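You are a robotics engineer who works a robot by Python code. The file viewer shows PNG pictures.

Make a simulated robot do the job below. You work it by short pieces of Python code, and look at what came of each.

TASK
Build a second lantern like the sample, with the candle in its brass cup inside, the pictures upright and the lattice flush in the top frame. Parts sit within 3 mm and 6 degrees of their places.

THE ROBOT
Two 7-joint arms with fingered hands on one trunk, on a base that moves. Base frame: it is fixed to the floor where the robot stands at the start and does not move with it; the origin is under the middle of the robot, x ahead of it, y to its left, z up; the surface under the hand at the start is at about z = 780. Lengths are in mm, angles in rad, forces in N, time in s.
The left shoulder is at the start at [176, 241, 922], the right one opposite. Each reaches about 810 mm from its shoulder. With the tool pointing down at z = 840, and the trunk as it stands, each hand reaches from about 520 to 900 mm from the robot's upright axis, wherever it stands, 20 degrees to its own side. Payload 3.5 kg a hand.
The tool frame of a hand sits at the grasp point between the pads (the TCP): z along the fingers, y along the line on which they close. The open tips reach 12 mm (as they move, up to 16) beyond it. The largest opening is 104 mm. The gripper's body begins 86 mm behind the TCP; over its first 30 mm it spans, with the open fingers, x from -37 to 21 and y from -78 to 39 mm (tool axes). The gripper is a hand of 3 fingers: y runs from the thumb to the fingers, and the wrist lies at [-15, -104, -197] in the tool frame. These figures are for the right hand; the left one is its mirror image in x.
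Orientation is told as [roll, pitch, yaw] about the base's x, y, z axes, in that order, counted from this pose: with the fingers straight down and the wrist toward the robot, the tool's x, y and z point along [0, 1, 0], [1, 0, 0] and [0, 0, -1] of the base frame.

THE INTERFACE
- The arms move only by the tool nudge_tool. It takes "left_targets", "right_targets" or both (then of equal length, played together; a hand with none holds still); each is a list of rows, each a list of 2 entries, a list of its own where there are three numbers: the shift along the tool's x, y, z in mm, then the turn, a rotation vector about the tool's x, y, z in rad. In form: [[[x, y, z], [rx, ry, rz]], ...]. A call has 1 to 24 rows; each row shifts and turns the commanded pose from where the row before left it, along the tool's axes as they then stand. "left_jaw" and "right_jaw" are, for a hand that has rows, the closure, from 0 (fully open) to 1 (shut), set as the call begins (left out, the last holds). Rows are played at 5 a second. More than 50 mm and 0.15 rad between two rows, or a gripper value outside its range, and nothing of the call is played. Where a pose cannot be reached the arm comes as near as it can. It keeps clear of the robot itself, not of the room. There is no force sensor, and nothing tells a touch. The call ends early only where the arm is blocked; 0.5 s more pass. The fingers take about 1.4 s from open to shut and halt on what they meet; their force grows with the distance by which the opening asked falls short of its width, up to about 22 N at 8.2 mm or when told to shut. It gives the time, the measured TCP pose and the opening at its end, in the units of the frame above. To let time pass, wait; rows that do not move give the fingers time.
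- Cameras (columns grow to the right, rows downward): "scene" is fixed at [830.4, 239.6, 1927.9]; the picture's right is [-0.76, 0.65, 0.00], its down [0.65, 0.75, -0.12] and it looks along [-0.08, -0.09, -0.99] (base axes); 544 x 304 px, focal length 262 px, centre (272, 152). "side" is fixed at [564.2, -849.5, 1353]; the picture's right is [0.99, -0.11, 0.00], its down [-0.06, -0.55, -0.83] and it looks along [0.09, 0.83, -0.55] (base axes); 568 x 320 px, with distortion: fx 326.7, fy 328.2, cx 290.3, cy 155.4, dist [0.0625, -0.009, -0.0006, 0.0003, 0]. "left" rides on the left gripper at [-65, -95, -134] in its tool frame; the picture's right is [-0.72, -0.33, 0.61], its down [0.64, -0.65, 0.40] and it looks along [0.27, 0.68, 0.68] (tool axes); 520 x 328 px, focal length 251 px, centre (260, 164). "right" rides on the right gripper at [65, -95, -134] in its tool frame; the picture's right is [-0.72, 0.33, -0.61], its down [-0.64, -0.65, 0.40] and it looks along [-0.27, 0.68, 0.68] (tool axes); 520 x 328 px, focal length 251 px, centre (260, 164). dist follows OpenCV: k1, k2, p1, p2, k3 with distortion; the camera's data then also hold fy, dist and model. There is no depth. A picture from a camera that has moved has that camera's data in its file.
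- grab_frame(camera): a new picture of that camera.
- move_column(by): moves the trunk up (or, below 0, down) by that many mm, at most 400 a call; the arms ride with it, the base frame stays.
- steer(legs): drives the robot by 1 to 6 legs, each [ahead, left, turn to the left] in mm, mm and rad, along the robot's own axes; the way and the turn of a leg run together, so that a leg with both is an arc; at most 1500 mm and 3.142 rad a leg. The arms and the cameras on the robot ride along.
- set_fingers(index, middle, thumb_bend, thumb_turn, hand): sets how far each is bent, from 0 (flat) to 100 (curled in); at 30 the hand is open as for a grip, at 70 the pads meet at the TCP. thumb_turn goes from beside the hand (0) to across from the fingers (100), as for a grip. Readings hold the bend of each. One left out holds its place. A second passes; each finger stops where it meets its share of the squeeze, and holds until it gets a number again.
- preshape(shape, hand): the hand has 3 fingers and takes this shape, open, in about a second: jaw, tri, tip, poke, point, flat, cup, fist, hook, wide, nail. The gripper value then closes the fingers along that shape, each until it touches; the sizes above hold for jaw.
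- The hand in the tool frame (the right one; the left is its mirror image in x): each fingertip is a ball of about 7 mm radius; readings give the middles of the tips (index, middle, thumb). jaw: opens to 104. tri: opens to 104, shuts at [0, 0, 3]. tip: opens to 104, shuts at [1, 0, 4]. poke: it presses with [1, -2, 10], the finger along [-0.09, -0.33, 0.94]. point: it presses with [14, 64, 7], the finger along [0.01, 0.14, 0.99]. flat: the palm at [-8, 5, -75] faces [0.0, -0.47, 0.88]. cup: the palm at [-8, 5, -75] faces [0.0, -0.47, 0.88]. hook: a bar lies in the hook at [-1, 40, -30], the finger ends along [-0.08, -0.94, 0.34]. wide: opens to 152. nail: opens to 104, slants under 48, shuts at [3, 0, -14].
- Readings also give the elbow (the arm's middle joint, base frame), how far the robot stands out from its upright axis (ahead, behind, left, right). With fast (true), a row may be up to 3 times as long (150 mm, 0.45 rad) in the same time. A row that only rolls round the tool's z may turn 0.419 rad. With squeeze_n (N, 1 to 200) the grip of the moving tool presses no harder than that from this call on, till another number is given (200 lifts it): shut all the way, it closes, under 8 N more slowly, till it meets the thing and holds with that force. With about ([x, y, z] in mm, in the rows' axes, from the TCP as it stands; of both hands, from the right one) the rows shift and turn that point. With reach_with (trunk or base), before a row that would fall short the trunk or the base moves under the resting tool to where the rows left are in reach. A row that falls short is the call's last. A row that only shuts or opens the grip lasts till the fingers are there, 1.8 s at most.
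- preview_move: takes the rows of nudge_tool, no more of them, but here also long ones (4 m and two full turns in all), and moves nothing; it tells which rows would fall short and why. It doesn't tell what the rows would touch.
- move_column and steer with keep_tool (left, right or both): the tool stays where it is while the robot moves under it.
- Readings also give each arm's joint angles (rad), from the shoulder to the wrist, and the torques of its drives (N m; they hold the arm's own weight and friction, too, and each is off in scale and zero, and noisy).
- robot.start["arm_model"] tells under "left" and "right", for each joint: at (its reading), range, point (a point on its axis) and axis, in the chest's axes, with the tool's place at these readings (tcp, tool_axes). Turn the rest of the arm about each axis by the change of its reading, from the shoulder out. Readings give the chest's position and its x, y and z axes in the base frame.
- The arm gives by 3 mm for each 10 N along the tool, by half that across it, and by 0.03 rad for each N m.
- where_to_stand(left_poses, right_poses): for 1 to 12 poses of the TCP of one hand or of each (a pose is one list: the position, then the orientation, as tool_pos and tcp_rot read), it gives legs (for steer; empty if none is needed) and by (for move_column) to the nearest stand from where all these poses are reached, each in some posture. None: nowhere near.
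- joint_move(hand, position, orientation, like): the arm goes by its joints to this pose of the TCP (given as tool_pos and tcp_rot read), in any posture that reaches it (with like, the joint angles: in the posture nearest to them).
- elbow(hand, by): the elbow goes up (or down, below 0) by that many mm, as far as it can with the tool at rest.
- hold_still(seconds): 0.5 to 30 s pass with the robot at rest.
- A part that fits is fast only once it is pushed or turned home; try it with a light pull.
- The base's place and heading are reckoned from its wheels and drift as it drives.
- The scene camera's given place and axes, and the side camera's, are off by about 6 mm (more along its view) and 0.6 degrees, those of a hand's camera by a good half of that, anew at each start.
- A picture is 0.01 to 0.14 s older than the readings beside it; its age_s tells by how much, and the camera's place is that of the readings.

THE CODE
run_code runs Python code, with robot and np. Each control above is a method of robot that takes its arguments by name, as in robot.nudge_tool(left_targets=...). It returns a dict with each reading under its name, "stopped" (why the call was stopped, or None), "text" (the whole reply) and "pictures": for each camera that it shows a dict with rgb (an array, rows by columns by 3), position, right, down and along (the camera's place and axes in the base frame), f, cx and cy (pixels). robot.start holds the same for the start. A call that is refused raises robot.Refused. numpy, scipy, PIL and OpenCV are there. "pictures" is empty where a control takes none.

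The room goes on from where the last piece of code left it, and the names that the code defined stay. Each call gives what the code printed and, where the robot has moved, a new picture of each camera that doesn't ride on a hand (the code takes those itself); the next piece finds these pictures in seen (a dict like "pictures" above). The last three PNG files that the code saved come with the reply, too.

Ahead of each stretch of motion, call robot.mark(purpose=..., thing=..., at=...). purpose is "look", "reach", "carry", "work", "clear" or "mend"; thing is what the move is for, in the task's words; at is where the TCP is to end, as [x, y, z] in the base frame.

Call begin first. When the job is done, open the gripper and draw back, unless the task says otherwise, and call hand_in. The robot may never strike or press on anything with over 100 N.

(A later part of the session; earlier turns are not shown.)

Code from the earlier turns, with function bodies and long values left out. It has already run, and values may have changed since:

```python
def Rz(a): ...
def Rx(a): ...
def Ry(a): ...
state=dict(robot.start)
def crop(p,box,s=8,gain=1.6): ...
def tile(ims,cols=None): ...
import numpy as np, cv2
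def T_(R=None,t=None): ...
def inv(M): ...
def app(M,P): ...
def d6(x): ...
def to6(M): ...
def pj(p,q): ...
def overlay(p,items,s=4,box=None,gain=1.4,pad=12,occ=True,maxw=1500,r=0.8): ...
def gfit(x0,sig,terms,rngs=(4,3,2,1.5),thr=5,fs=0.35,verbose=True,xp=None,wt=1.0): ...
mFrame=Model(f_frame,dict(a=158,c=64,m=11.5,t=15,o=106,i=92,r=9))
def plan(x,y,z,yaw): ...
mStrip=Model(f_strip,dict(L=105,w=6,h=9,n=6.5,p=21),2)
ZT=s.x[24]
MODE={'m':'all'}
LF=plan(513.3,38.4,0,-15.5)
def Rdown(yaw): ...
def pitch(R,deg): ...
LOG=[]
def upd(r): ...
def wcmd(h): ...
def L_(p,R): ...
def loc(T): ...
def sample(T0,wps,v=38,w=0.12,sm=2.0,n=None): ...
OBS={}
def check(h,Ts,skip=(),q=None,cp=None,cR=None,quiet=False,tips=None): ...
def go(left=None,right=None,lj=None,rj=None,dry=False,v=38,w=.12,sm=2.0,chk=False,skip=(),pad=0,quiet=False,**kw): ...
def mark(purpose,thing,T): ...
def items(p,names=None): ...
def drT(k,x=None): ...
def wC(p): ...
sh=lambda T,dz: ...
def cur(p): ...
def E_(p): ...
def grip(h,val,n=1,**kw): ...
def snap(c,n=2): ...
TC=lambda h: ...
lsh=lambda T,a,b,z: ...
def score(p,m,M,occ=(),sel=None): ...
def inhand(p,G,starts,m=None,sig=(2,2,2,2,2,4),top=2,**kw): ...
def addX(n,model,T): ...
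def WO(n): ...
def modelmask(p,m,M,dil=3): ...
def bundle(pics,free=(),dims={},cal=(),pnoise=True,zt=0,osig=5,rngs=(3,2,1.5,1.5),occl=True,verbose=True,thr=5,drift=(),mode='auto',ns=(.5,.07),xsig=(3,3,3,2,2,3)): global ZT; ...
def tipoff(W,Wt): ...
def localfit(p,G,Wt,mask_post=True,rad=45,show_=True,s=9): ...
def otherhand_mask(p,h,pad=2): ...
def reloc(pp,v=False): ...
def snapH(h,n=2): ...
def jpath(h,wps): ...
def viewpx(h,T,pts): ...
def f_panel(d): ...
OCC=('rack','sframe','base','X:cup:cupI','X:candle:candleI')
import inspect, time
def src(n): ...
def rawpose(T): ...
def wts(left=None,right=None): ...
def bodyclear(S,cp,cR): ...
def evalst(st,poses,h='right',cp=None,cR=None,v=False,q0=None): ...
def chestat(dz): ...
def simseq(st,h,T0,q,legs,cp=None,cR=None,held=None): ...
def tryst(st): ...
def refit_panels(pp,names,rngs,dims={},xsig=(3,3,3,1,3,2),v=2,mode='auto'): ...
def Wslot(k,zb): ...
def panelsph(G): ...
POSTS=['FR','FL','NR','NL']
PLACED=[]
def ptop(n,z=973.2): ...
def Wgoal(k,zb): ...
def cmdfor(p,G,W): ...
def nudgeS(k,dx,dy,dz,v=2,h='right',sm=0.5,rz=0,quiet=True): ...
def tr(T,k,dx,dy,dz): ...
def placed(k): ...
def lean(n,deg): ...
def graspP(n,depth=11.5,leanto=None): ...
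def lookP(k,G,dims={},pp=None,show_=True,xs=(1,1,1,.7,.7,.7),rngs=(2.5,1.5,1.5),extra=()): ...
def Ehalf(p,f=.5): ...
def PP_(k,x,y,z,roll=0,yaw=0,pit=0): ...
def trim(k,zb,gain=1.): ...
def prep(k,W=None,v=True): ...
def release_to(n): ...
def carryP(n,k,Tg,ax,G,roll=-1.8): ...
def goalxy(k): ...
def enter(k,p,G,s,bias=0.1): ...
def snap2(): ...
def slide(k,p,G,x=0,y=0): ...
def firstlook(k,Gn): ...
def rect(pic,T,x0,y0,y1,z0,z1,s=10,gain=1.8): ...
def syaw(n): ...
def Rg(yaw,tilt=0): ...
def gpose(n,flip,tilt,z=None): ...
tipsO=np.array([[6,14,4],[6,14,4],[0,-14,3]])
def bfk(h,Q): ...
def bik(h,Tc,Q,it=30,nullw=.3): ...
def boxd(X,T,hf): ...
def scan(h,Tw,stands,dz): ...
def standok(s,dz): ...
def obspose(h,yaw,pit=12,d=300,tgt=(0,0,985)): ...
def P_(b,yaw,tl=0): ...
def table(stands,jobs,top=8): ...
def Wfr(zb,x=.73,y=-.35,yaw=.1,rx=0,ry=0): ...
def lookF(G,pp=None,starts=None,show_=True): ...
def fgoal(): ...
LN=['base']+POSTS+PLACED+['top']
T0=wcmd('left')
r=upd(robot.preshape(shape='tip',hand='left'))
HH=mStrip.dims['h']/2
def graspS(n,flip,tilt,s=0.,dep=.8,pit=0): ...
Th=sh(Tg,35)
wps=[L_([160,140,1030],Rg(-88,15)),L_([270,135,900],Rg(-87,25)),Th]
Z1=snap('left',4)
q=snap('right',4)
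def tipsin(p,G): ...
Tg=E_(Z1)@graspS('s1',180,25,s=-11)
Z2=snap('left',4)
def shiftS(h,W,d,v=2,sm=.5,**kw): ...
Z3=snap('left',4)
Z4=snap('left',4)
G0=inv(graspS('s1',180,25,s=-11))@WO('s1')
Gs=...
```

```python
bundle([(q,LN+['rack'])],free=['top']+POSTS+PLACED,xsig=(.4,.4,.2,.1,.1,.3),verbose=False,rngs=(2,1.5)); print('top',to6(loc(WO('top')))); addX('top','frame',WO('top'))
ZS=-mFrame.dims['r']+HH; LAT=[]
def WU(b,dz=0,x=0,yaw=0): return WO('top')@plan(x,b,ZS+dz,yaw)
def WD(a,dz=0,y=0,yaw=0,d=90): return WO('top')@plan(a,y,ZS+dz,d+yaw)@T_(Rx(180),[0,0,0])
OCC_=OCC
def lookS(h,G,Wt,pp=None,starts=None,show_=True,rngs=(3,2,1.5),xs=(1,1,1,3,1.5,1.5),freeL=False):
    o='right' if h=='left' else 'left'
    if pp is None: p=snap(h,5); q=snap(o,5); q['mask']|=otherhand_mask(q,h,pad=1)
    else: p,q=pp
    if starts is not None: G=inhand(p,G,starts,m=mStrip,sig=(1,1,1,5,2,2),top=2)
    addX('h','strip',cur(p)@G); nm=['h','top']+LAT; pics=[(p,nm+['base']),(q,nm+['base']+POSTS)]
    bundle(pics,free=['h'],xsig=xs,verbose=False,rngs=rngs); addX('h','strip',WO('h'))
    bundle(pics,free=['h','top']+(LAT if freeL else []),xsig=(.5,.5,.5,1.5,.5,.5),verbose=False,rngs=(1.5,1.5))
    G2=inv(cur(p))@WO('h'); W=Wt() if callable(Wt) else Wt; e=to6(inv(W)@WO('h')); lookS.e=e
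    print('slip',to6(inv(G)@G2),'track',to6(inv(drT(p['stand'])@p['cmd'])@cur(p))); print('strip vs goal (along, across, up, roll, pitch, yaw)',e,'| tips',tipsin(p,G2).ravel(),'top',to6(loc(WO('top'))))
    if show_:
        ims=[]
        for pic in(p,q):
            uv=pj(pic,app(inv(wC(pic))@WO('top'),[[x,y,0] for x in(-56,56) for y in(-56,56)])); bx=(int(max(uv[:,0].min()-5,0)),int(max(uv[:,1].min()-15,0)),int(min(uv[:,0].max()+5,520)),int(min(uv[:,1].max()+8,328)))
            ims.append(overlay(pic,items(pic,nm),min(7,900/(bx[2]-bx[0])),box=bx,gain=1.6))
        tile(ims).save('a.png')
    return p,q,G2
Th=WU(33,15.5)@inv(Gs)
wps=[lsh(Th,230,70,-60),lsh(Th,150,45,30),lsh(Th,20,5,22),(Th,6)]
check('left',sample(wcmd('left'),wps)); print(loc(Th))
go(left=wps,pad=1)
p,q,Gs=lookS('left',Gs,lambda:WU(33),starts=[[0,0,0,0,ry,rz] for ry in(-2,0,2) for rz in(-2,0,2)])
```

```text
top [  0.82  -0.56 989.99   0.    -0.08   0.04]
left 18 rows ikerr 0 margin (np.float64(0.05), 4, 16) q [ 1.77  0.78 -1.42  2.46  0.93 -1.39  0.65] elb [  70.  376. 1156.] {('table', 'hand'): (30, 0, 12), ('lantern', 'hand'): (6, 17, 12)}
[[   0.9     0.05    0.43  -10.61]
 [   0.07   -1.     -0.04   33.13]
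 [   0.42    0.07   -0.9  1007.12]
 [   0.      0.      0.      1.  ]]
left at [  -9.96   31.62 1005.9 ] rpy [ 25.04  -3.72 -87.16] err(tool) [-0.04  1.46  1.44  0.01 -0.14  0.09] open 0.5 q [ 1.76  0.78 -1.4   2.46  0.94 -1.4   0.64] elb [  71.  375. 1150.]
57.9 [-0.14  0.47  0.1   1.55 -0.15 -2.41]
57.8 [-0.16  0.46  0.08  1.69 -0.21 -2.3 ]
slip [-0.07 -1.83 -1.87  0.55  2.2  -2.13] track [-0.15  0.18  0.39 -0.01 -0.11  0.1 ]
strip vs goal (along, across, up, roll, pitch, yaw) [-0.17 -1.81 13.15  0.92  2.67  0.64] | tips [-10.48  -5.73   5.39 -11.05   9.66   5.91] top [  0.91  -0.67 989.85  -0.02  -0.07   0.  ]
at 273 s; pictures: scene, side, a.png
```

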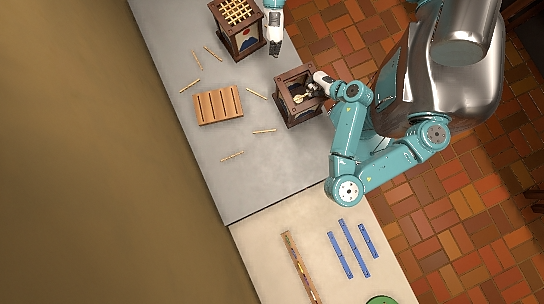

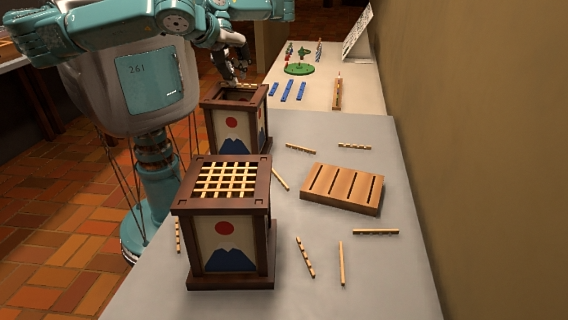

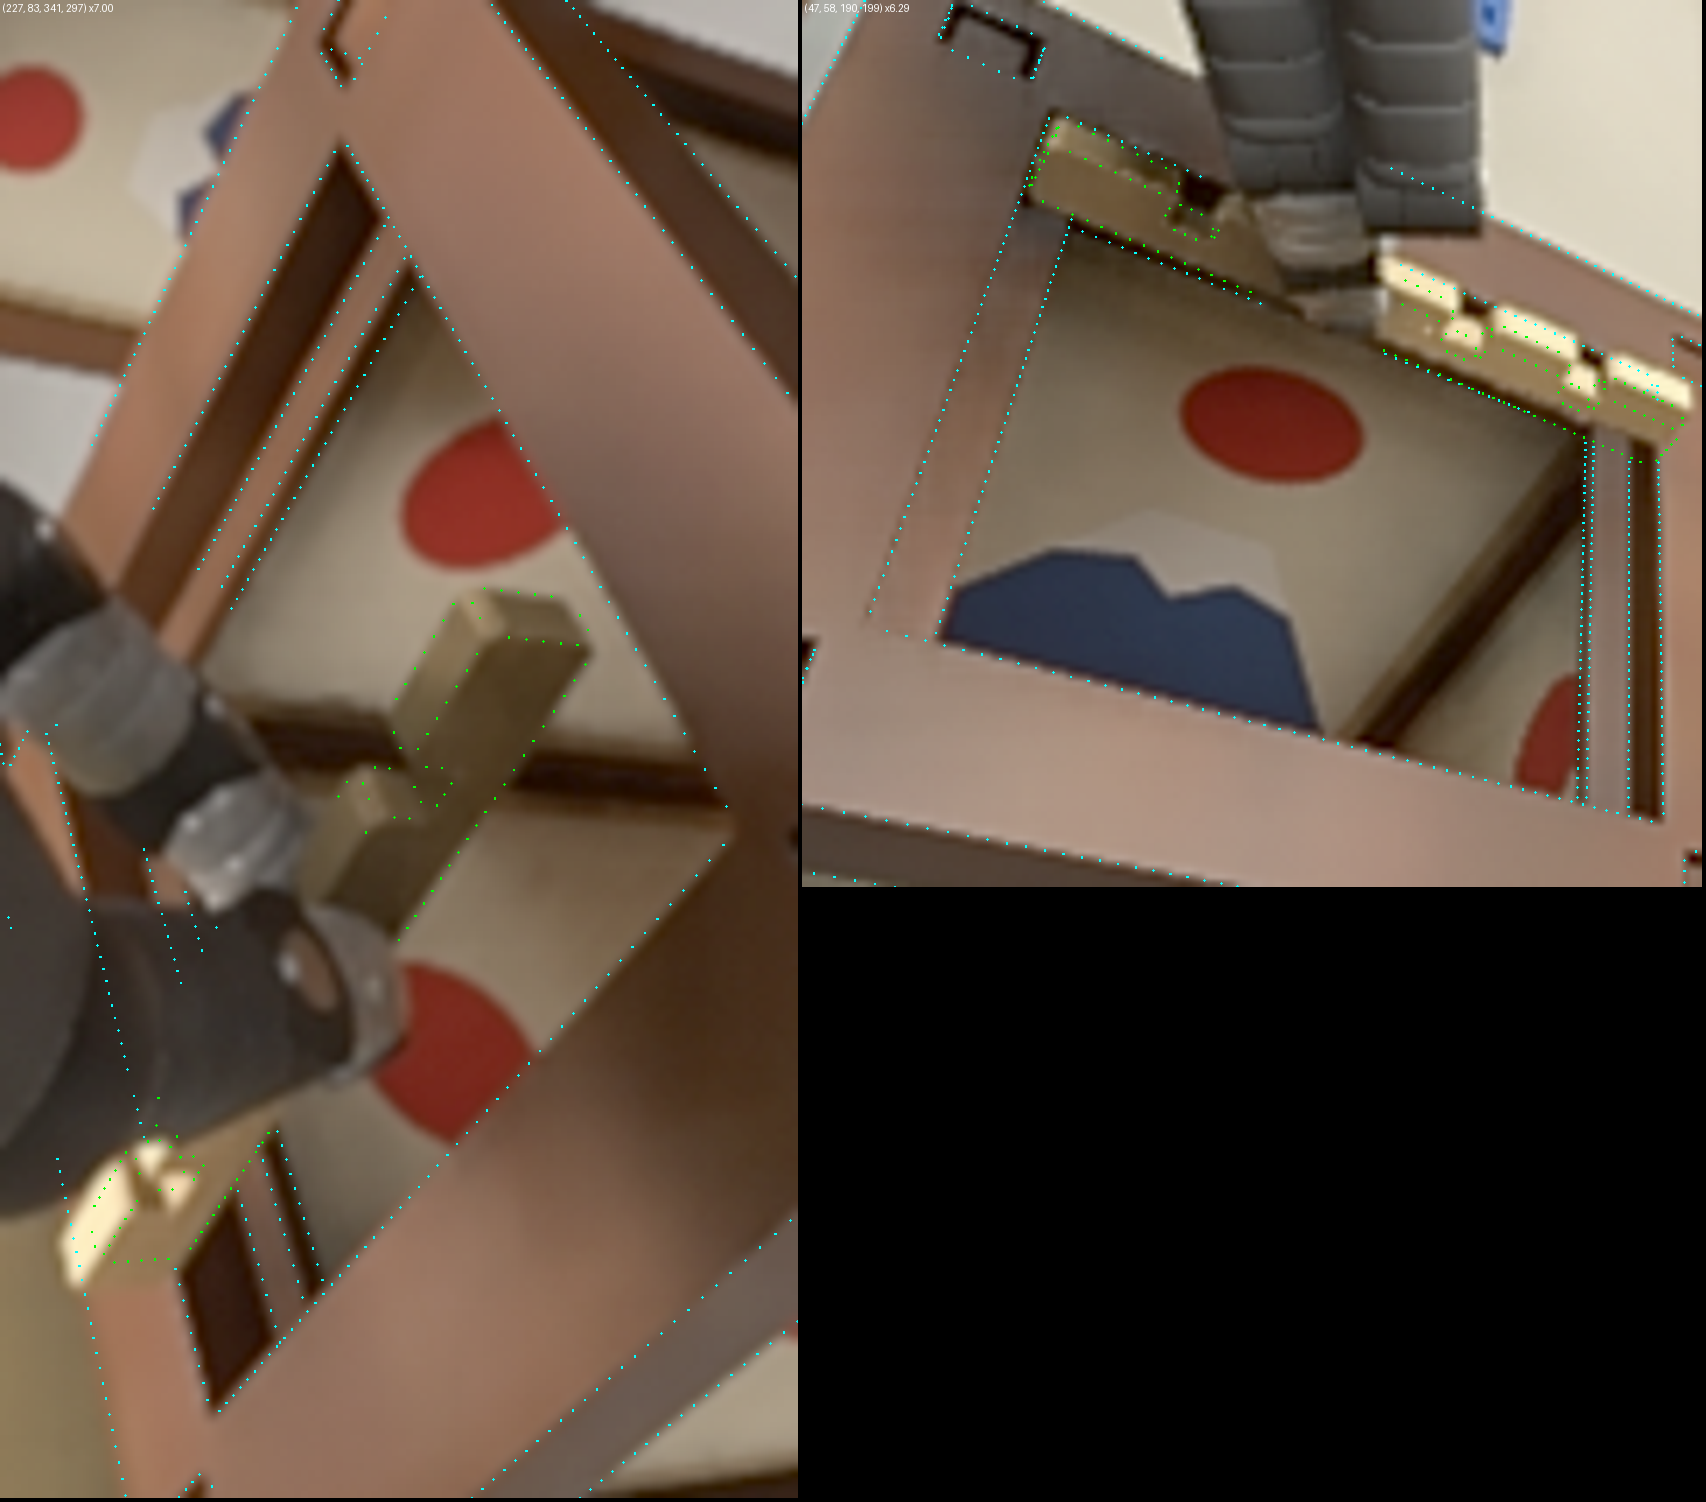

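```python
def occs(pic,names): return [(m,M) for m,M in items(pic,names)]
def fit2(pics,m,W0,starts,sig,onames,rngs=(2,1.5,1.5),top=3):
    MODE['m']='all'; Ci=[inv(wC(pc)) for pc in pics]; oc=[occs(pc,onames) for pc in pics]; out=[]
    for s in starts:
        Ws=W0@d6(np.array(s,float)); MODE['m']='all'
        x,sd=gfit(np.zeros(6),sig,lambda x:[(pc,m,C@Ws@d6(x),None,o,None) for pc,C,o in zip(pics,Ci,oc)],rngs=rngs,verbose=False,thr=4)
        W=Ws@d6(x); out.append(([score(pc,m,C@W,o) for pc,C,o in zip(pics,Ci,oc)],W,sd))
    out.sort(key=lambda o:-sum(o[0])); seen_=[]
    for sc,W,sd in out:
        d=to6(inv(W0)@W)
        if all(np.abs(d-e)[[0,1,2,4,5]].max()>.35 for e in seen_): seen_.append(d); print('  ',np.round(sc,1),d)
        if len(seen_)>=top: break
    fit2.sd=out[0][2]; return out[0][1]
ST0=[[0,0,0,0,0,0]]+[[0,y,z,0,0,0] for y in(-1.5,1.5) for z in(-1.5,1.5)]+[[0,0,0,0,ry,rz] for ry in(-2,0,2) for rz in(-2.5,0,2.5) if ry or rz]+[[x,0,0,0,0,0] for x in(-1.5,1.5)]
ST1=[[0,0,0,0,0,0]]+[[0,y,0,0,0,0] for y in(-1,1)]+[[0,0,z,0,0,0] for z in(-1,1)]+[[0,0,0,0,0,rz] for rz in(-1.2,1.2)]
def showS(pics,nm):
    ims=[]
    for pic in pics:
        uv=pj(pic,app(inv(wC(pic))@WO('top'),[[x,y,0] for x in(-54,54) for y in(-50,50)])); bx=(int(max(uv[:,0].min()-5,0)),int(max(uv[:,1].min()-15,0)),int(min(uv[:,0].max()+5,520)),int(min(uv[:,1].max()+8,328)))
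        ims.append(overlay(pic,items(pic,nm),min(7,950/(bx[2]-bx[0]),950/(bx[3]-bx[1])),box=bx,gain=1.6))
    tile(ims).save('a.png')
def lookS(h,G,Wt,pp=None,starts=ST1,show_=True):
    o='right' if h=='left' else 'left'
    if pp is None: p=snap(h,5); q=snap(o,5); q['mask']|=otherhand_mask(q,h,pad=0)
    else: p,q=pp
    pm=[dict(pc,mask=pc['mask']|modelmask(pc,mStrip,inv(wC(pc))@cur(p)@G,9)) for pc in(p,q)]
    bundle([(pm[0],['top','base']+LAT),(pm[1],['top','base']+POSTS+LAT)],free=['top'],xsig=(.3,.3,.1,.05,.05,.15),verbose=False,rngs=(2.5,1.5,1.5))
    p['dn']=pm[0]['dn']; q['dn']=pm[1]['dn']
    W=fit2([p,q],mStrip,cur(p)@G,starts,(1,1,1,3,1.5,1.5),['top']+LAT); addX('h','strip',W)
    G2=inv(cur(p))@W; e=to6(inv(Wt())@W); lookS.e=e
    print('track',to6(inv(drT(p['stand'])@p['cmd'])@cur(p)),'top',to6(loc(WO('top')))); print('strip vs goal (along, across, up, roll, pitch, yaw)',e,'sd',fit2.sd,'| tips',tipsin(p,G2).ravel())
    if show_: showS((p,q),['h','top']+LAT)
    return p,q,G2
Gs0=inhand(Z4,G0,[[-.8,.7,-.9,2,0,4]],m=mStrip,sig=(1,1,1,5,2,2),top=1)
t0=time.time(); p,q,Gs=lookS('left',Gs0,lambda:WU(33),pp=(p,q),starts=ST0); print(time.time()-t0)
```

```text
57.6 [-0.86  0.67 -1.    2.44 -0.21  4.37]
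   [56.3 77.1] [ 0.04 -0.27 -0.56 -0.29  0.55  2.62]
   [43.1 78.6] [-0.16 -0.54 -0.33 -0.82  0.29  2.12]
   [26.5 83.5] [-0.33 -1.16  0.04 -1.33 -1.07  0.82]
track [-0.14  0.2   0.29 -0.   -0.11  0.1 ] top [  0.88  -0.67 989.97  -0.    -0.07   0.  ]
strip vs goal (along, across, up, roll, pitch, yaw) [-0.09 -0.35 14.68  0.05  0.66  2.52] sd [0.1  0.08 0.07 0.84 0.11 0.12] | tips [-10.59  -6.93   4.11 -10.64   8.46   4.89]
4.123131275177002
at 273 s; pictures: a.png
```

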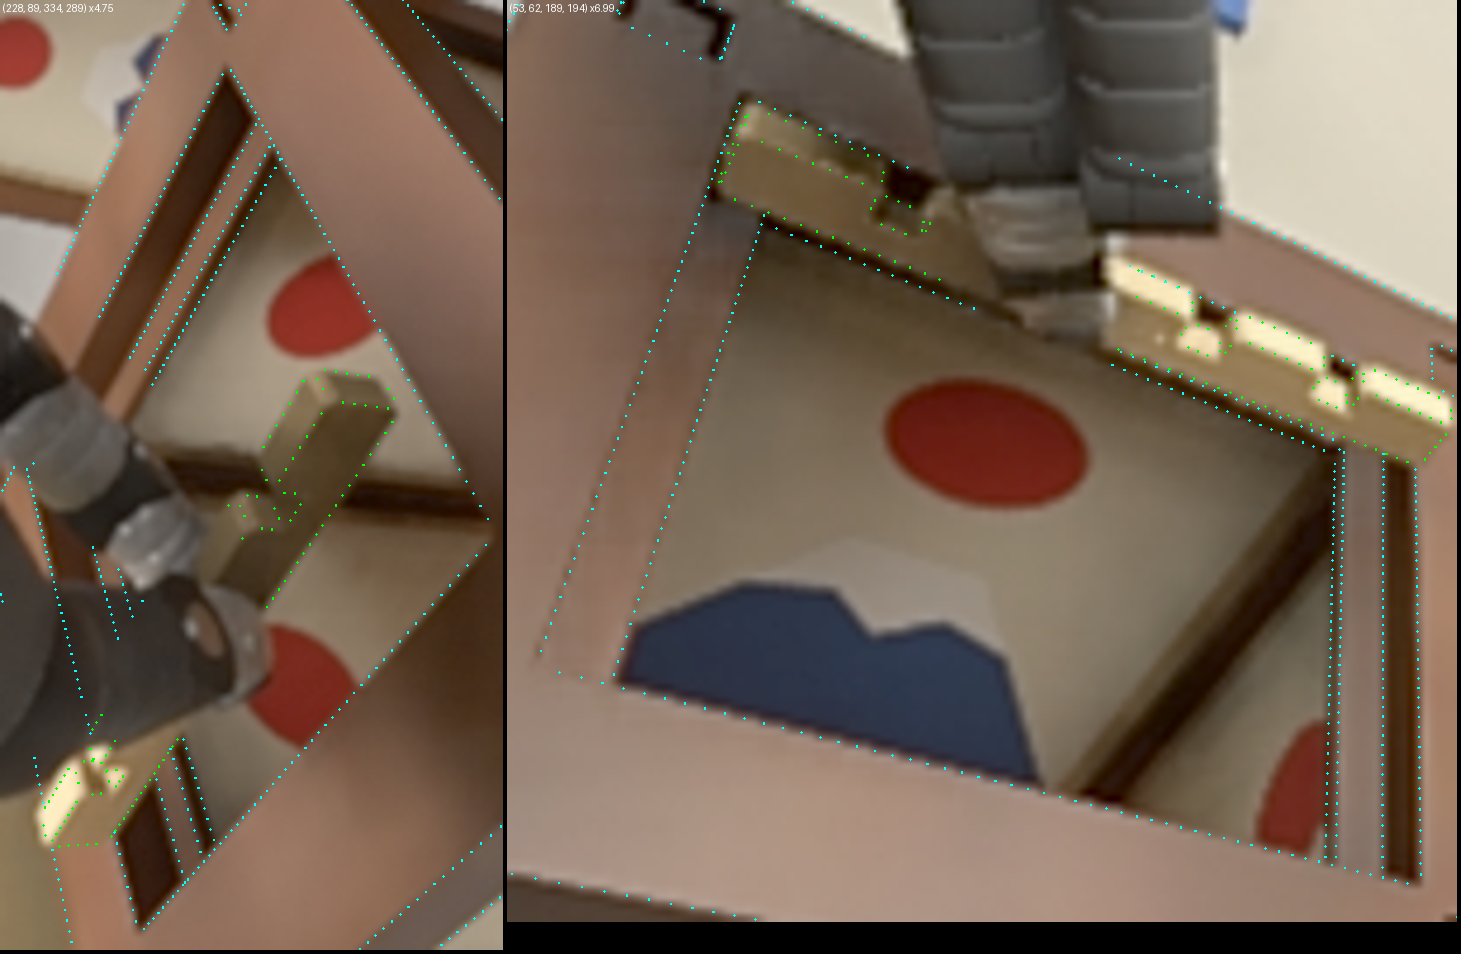

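```python
mark('work','lattice strip',WU(33)@inv(Gs))
go(left=[(E_(p)@WU(33,12.8)@inv(Gs),2)],sm=1,quiet=True)
p,q,Gs=lookS('left',Gs,lambda:WU(33))
```

```text
[55.7 94.8] [ 0.04 -0.05 -0.02 -0.04  0.01 -0.05]
track [-0.7   0.47 -0.54 -0.19  0.02 -0.16] top [  0.82  -0.63 989.96  -0.01  -0.08  -0.  ]
strip vs goal (along, across, up, roll, pitch, yaw) [-0.76 -0.34 13.35 -0.31 -0.11  0.12] sd [0.1  0.08 0.07 0.81 0.11 0.12] | tips [-10.63  -6.89   4.12 -10.68   8.5    4.91]
at 273 s; pictures: scene, side, a.png
```

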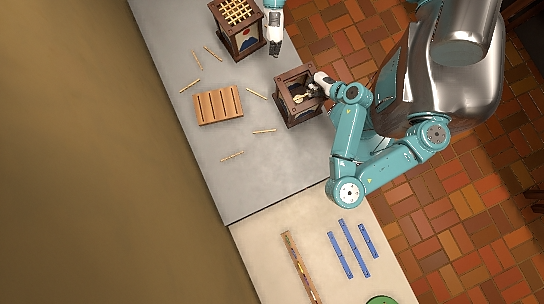

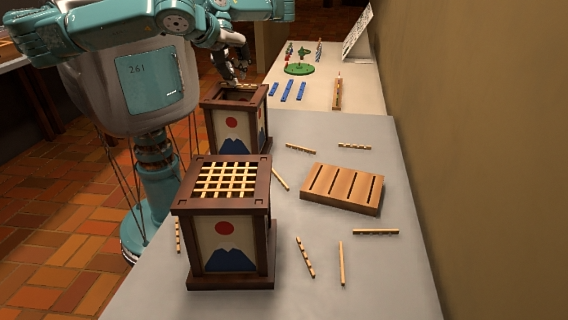

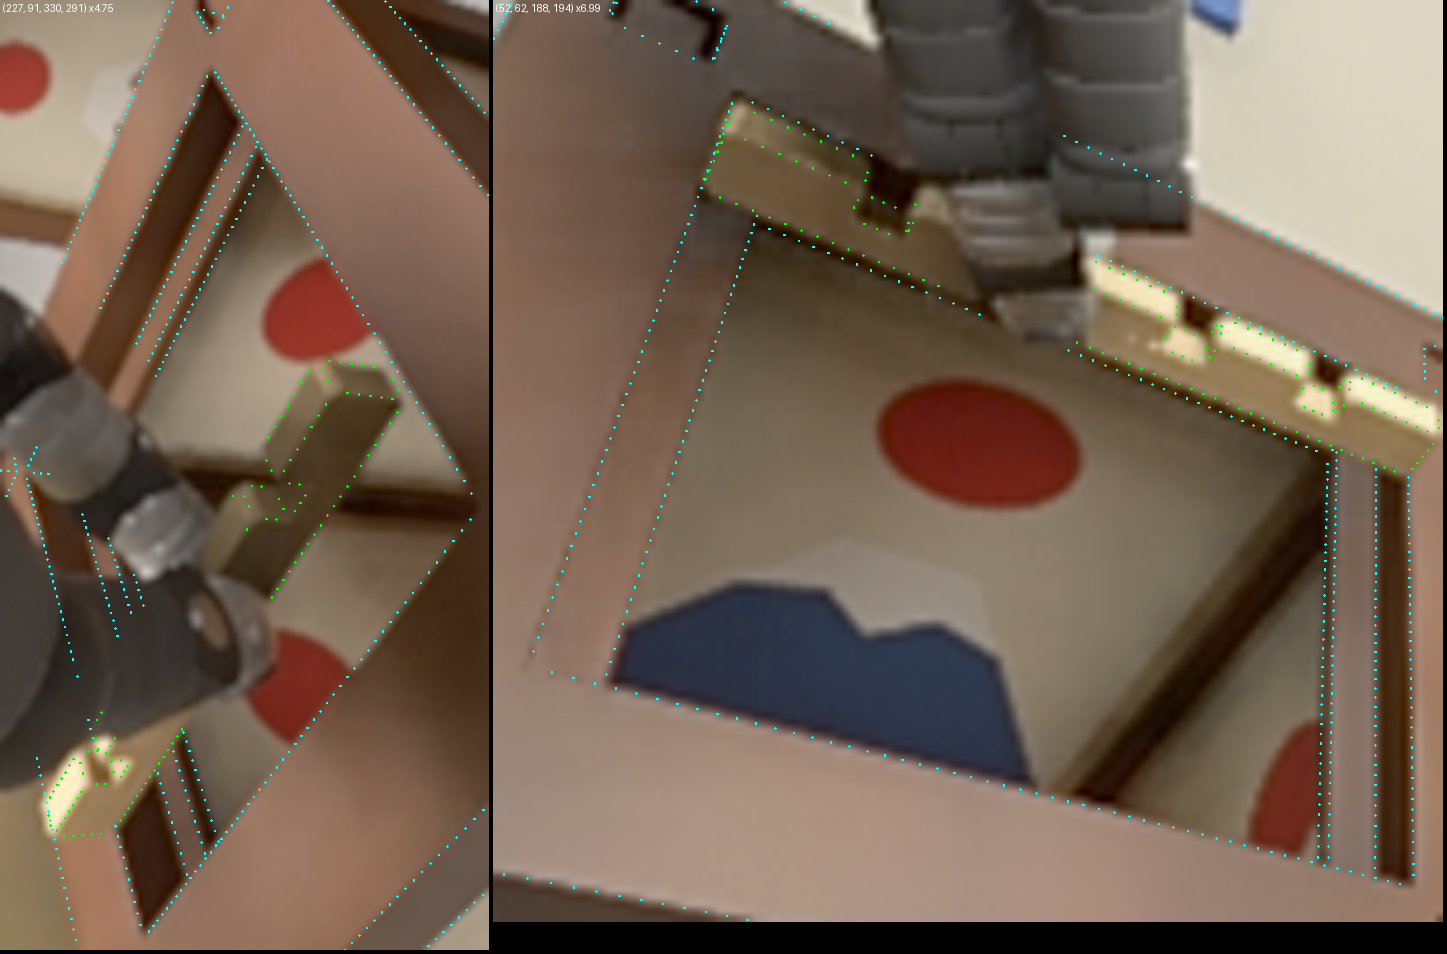

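```python
def trimS(h,W,e,ups,v=2.5,rz=0,gain=1.):
    """W: goal pose of the strip, e: its offset in the goal's axes; ups: heights to pass (world up)"""
    T=wcmd(h); d=W[:3,:3]@e[:3]; wps=[]; c=(W@d6(e))[:3,3]
    for i,u in enumerate(ups):
        X=T.copy(); X[:3,:3]=Rz(rz)@T[:3,:3]; X[:3,3]=c+Rz(rz)@(T[:3,3]-c)+np.array([-d[0]*gain,-d[1]*gain,u-d[2]]); wps.append((X,1.2 if i==0 and len(ups)>1 else v))
    return go(**{h:wps},sm=.5,quiet=True)
trimS('left',WU(33),lookS.e,[12.4,1.5])
p,q,Gs=lookS('left',Gs,lambda:WU(33))
```

```text
[49.5 80.6] [ 0.09  0.34  0.53  1.75 -0.71 -1.18]
track [-0.75  0.19  0.32 -0.14 -0.01 -0.2 ] top [  0.91  -0.58 989.97  -0.    -0.08  -0.02]
strip vs goal (along, across, up, roll, pitch, yaw) [ 0.31  0.54  1.19  1.46 -0.78 -0.99] sd [0.11 0.09 0.08 0.86 0.13 0.13] | tips [-10.52  -7.33   3.95 -10.07   8.79   5.26]
at 275 s; pictures: scene, side, a.png
```

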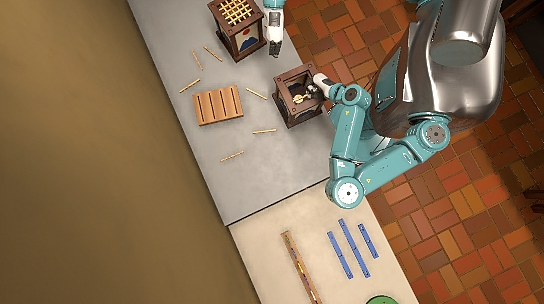

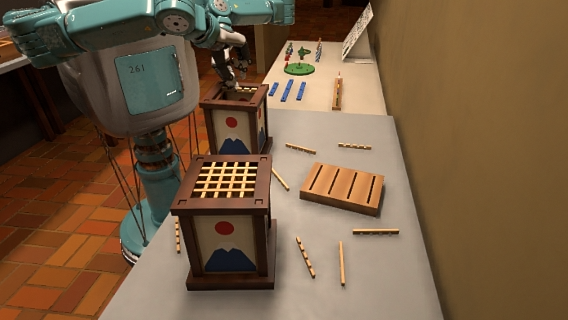

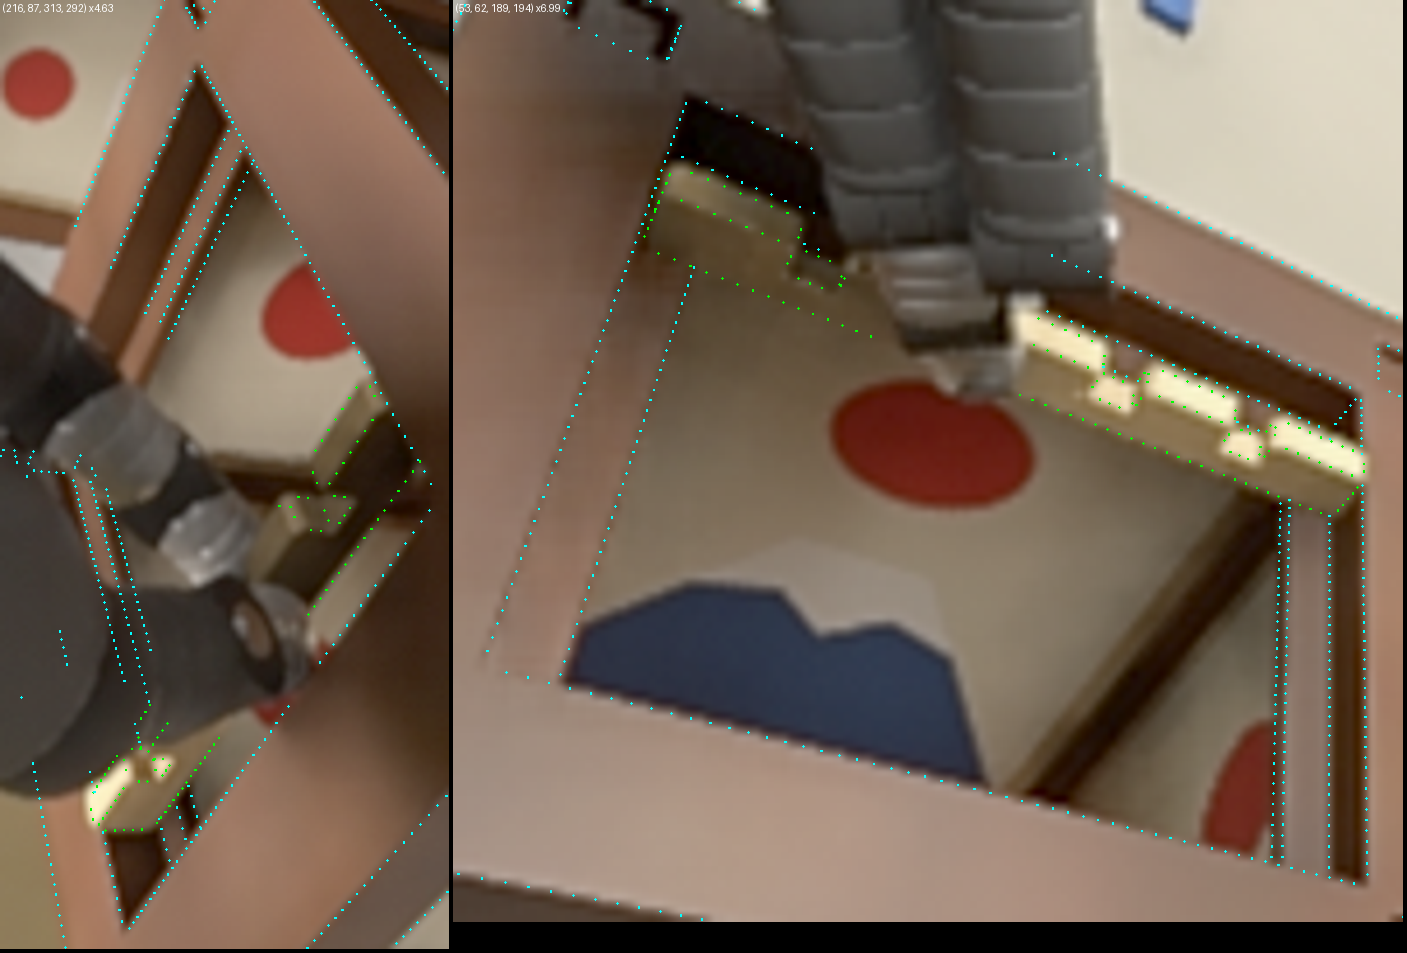

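```python
trimS('left',WU(33),lookS.e,[1.2],rz=-lookS.e[5],v=1.5)
p,q,Gs=lookS('left',Gs,lambda:WU(33))
```

```text
[45.7 78.6] [-0.05  0.04  0.02  0.39  0.08 -0.03]
track [-0.76  0.23  0.48 -0.22 -0.09 -0.01] top [  0.91  -0.65 989.97   0.01  -0.07  -0.01]
strip vs goal (along, across, up, roll, pitch, yaw) [ 0.02  0.02  1.05  1.86 -0.64 -0.25] sd [0.12 0.09 0.08 0.88 0.13 0.14] | tips [-10.47  -7.35   3.97 -10.03   8.78   5.17]
at 275 s; pictures: scene, side, a.png
```

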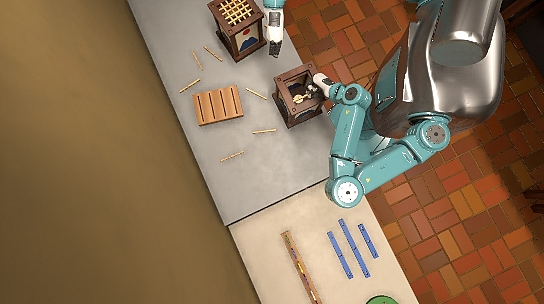

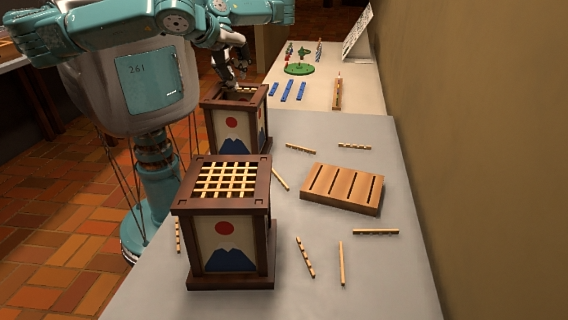

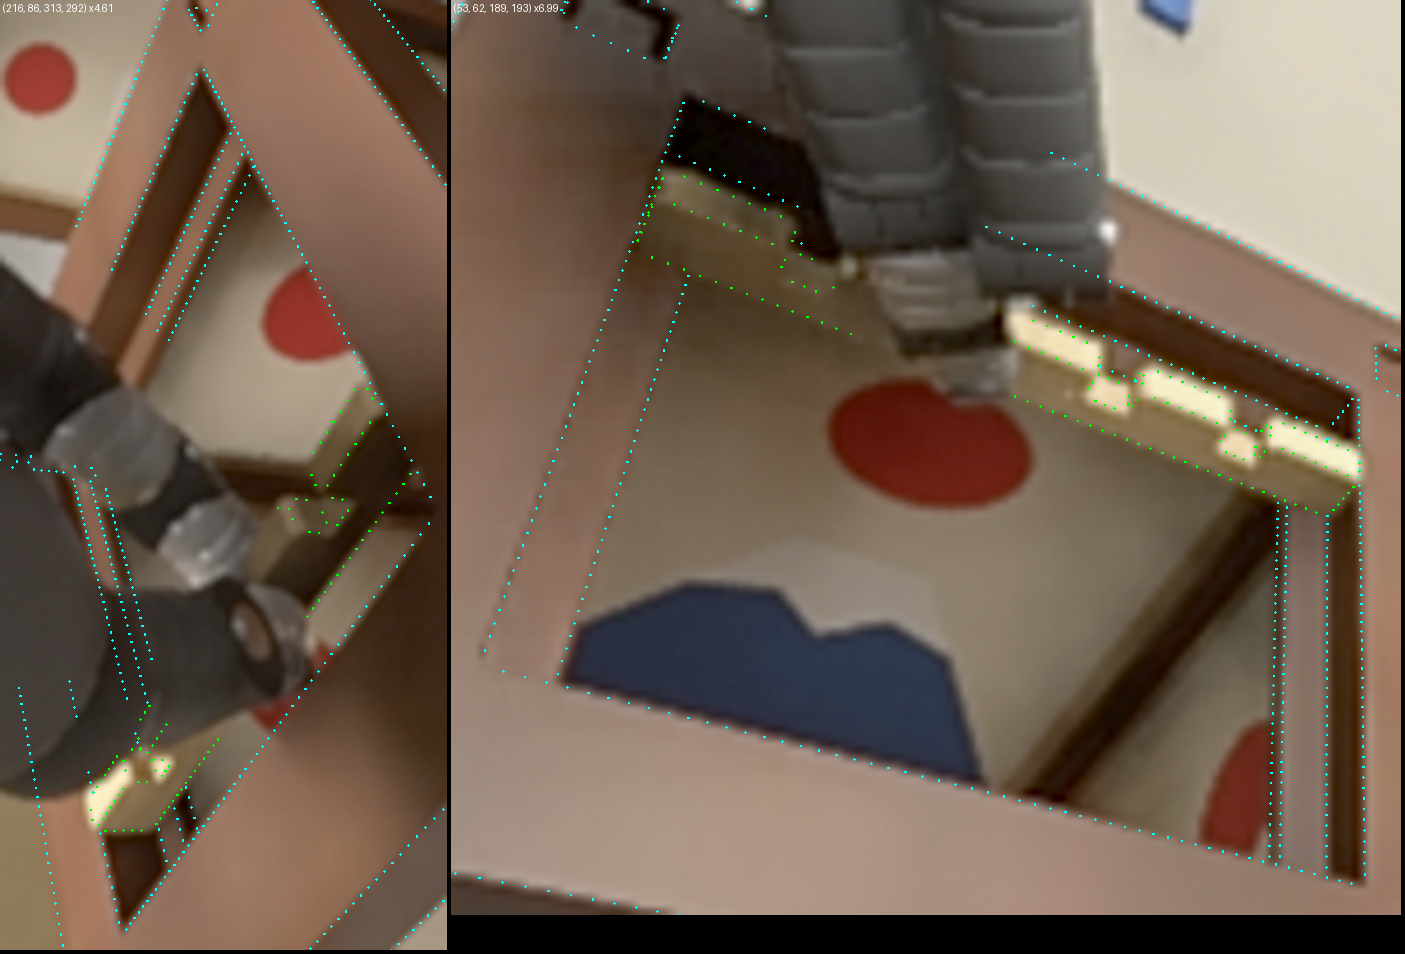

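```python
trimS('left',WU(33),lookS.e,[-0.4],rz=.2,v=1)
p,q,Gs=lookS('left',Gs,lambda:WU(33),show_=False)
e=lookS.e
if abs(e[0])<.35 and abs(e[1])<.3 and abs(e[5])<.4 and e[2]<.5:
    mark('clear','lattice strip',sh(wcmd('left'),30)); grip('left',0.93)
    p,q,Gs=lookS('left',Gs,lambda:WU(33))
```

```text
[47.1 73.3] [-0.02 -0.03 -0.06 -0.07  0.73  0.06]
track [-0.28  0.25 -0.18 -0.33 -0.05  0.13] top [  0.86  -0.64 989.98  -0.    -0.08  -0.02]
strip vs goal (along, across, up, roll, pitch, yaw) [ 0.16 -0.05  0.35  1.76  0.05 -0.14] sd [0.13 0.09 0.08 0.88 0.13 0.14] | tips [-10.5   -7.31   3.88 -10.06   8.81   5.1 ]
left at [-10.15  33.23 992.4 ] rpy [ 25.67  -4.13 -88.88] err(tool) [ 0.22  0.35 -0.51 -0.45 -0.19  0.25] open 5.7 q [ 1.71  0.8  -1.43  2.47  0.87 -1.37  0.62] elb [  67.  381. 1137.]
tips [ -1.8   9.4   4.2   8.9  -3.4 -55.2   0.1  -9.8   3. ] bend [67.0, 98.0, 68.0, 100.0]
   [44.2 76.6] [ 0.11  0.21  0.15 -1.04  0.08 -0.01]
track [-0.38  0.2  -0.02 -0.32 -0.06  0.15] top [  0.92  -0.57 989.97  -0.    -0.07  -0.03]
strip vs goal (along, across, up, roll, pitch, yaw) [ 0.18  0.12  0.33  0.73  0.14 -0.15] sd [0.13 0.09 0.08 0.89 0.13 0.14] | tips [-11.17  -8.92   3.51 -10.47  10.4    3.82]
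at 277 s; pictures: scene, side, a.png
```

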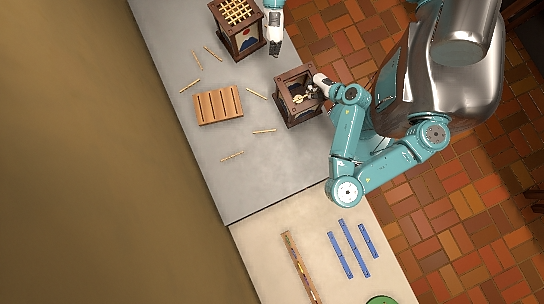

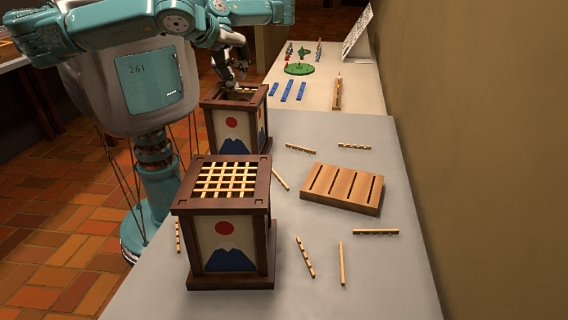

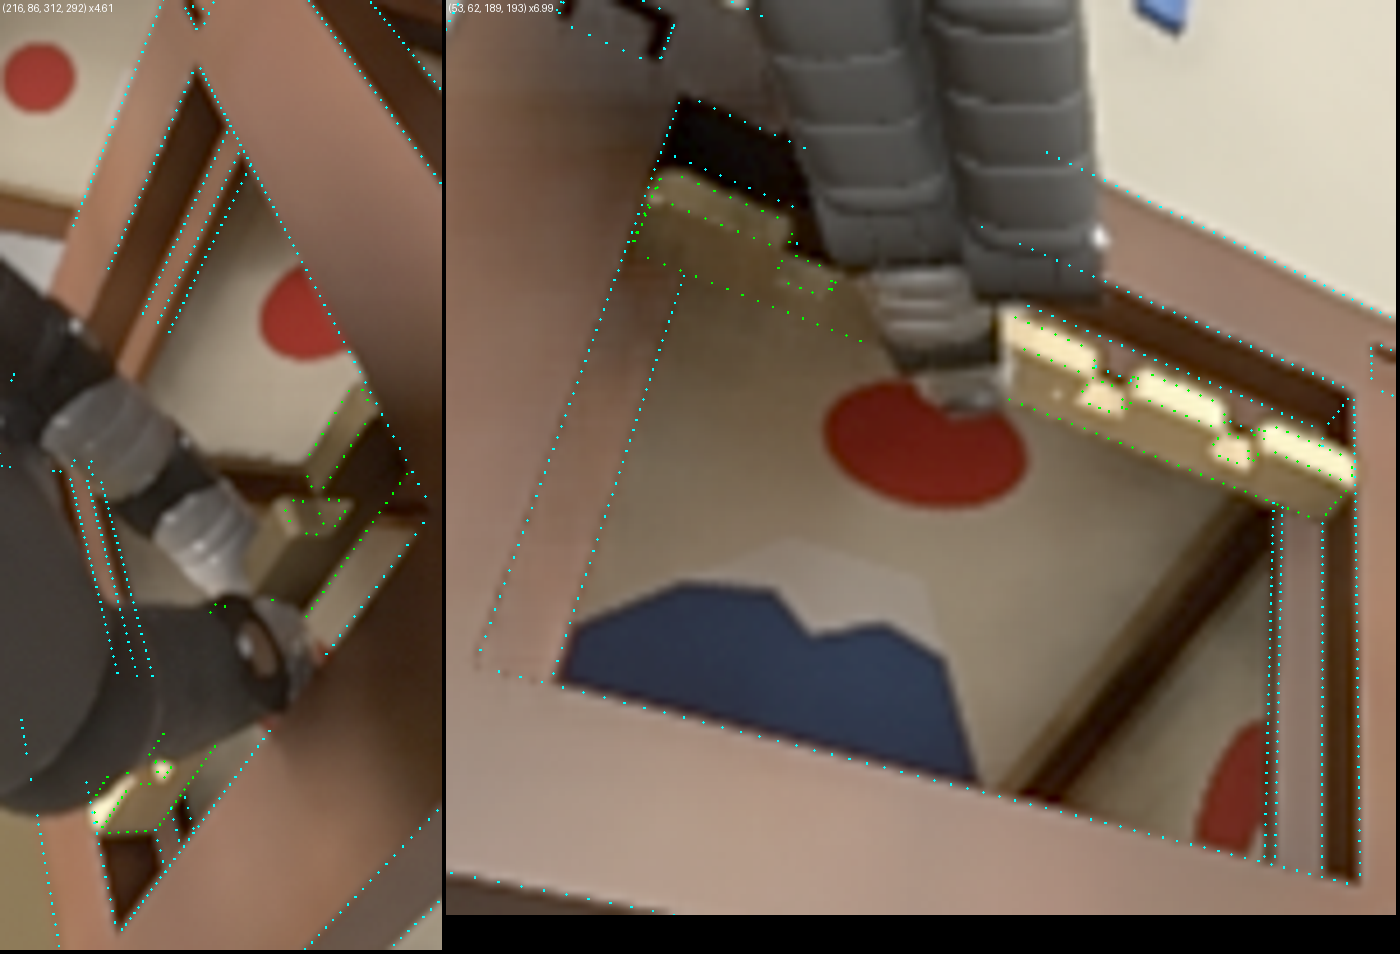

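```python
Wrel=WO('h').copy()
go(left=[(sh(wcmd('left'),3),1.5)],sm=.5,quiet=True)
p=snap('left',5); q=snap('right',5); q['mask']|=otherhand_mask(q,'left',pad=0)
p,q,G_=lookS('left',inv(cur(p))@Wrel,lambda:WU(33),pp=(p,q),starts=ST1+[[0,0,2.5,0,0,0]])
```

```text
[46.5 81.8] [-0.45 -0.2   0.14 -0.34 -0.   -0.03]
   [32.2 85.7] [-0.52 -0.46  0.58  0.9  -0.46 -0.76]
track [-0.47  0.09  0.1  -0.32 -0.04  0.12] top [  0.86  -0.62 989.99  -0.01  -0.08  -0.01]
strip vs goal (along, across, up, roll, pitch, yaw) [ 0.1   0.07  0.31  0.45  0.12 -0.17] sd [0.12 0.09 0.08 0.82 0.13 0.14] | tips [-11.03  -8.7    6.32 -10.73  12.     6.65]
at 278 s; pictures: scene, side, a.png
```

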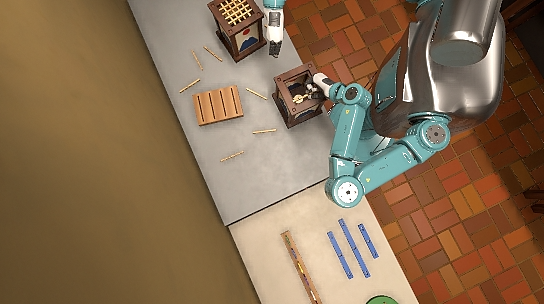

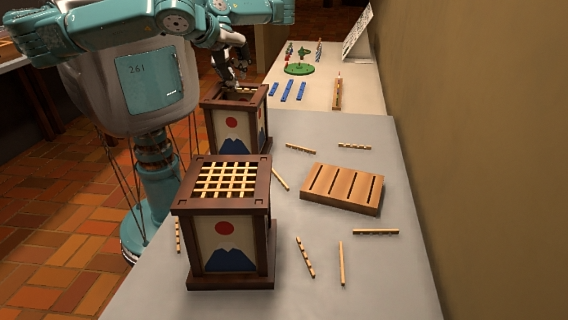

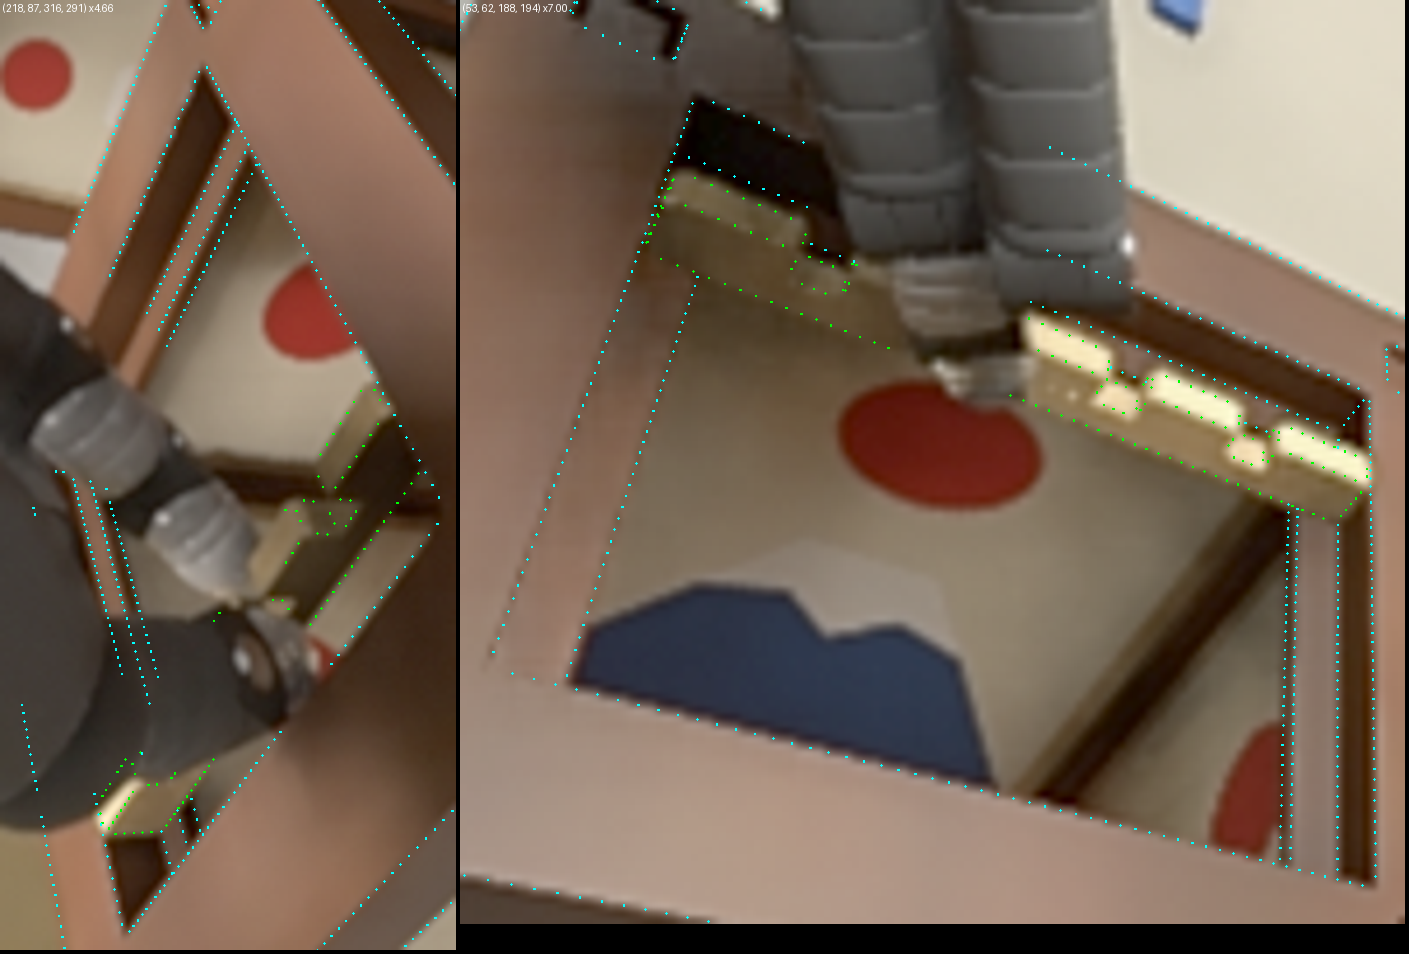

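```python
print(state['left_opening'],state['left_fingertips'],state['left_bend'])
for L in LOG[-9:]: print(L.get('time_s'),L.get('left_opening'),L.get('left_fingertips'),L.get('left_bend'))
addX('U1','strip',WO('h')); LAT.append('U1')
T=cur(p); tile([rect(Z4,cur(Z4),0,-30,30,-30,20,s=14),rect(Z1,cur(Z1),0,-40,20,-30,20,s=14)]).save('a.png')
```

```text
7.2 [[-1.8, 9.4, 4.2], [9.3, -3.9, -49.3], [-0.2, -11.2, 2.8]] [67.0, 94.0, 67.0, 100.0]
267.2 3.3 [[-1.2, 8.1, 4.3], [8.3, -4.2, -49.2], [0.7, -8.8, 3.8]] [69.0, 94.0, 69.0, 100.0]
268.4 0.3 [[-1.2, 8.1, 4.3], [8.9, -3.4, -55.2], [0.0, -7.8, 3.2]] [69.0, 98.0, 70.0, 100.0]
272.5 0.5 [[-1.2, 8.1, 4.3], [8.9, -3.4, -55.2], [-0.4, -7.2, 2.7]] [69.0, 98.0, 70.0, 100.0]
273.2 1.1 [[-1.2, 8.1, 4.3], [8.9, -3.4, -55.2], [-0.4, -7.2, 2.7]] [69.0, 98.0, 70.0, 100.0]
274.7 1.8 [[-1.2, 8.1, 4.3], [8.9, -3.4, -55.2], [0.8, -7.8, 2.1]] [69.0, 98.0, 71.0, 100.0]
275.3 1.8 [[-1.2, 8.1, 4.3], [8.9, -3.4, -55.2], [0.8, -7.8, 2.1]] [69.0, 98.0, 71.0, 100.0]
276.0 1.8 [[-1.2, 8.1, 4.3], [8.9, -3.4, -55.2], [0.8, -7.8, 2.1]] [69.0, 98.0, 71.0, 100.0]
276.8 5.7 [[-1.8, 9.4, 4.2], [8.9, -3.4, -55.2], [0.1, -9.8, 3.0]] [67.0, 98.0, 68.0, 100.0]
277.9 7.2 [[-1.8, 9.4, 4.2], [9.3, -3.9, -49.3], [-0.2, -11.2, 2.8]] [67.0, 94.0, 67.0, 100.0]
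at 278 s; pictures: a.png
```

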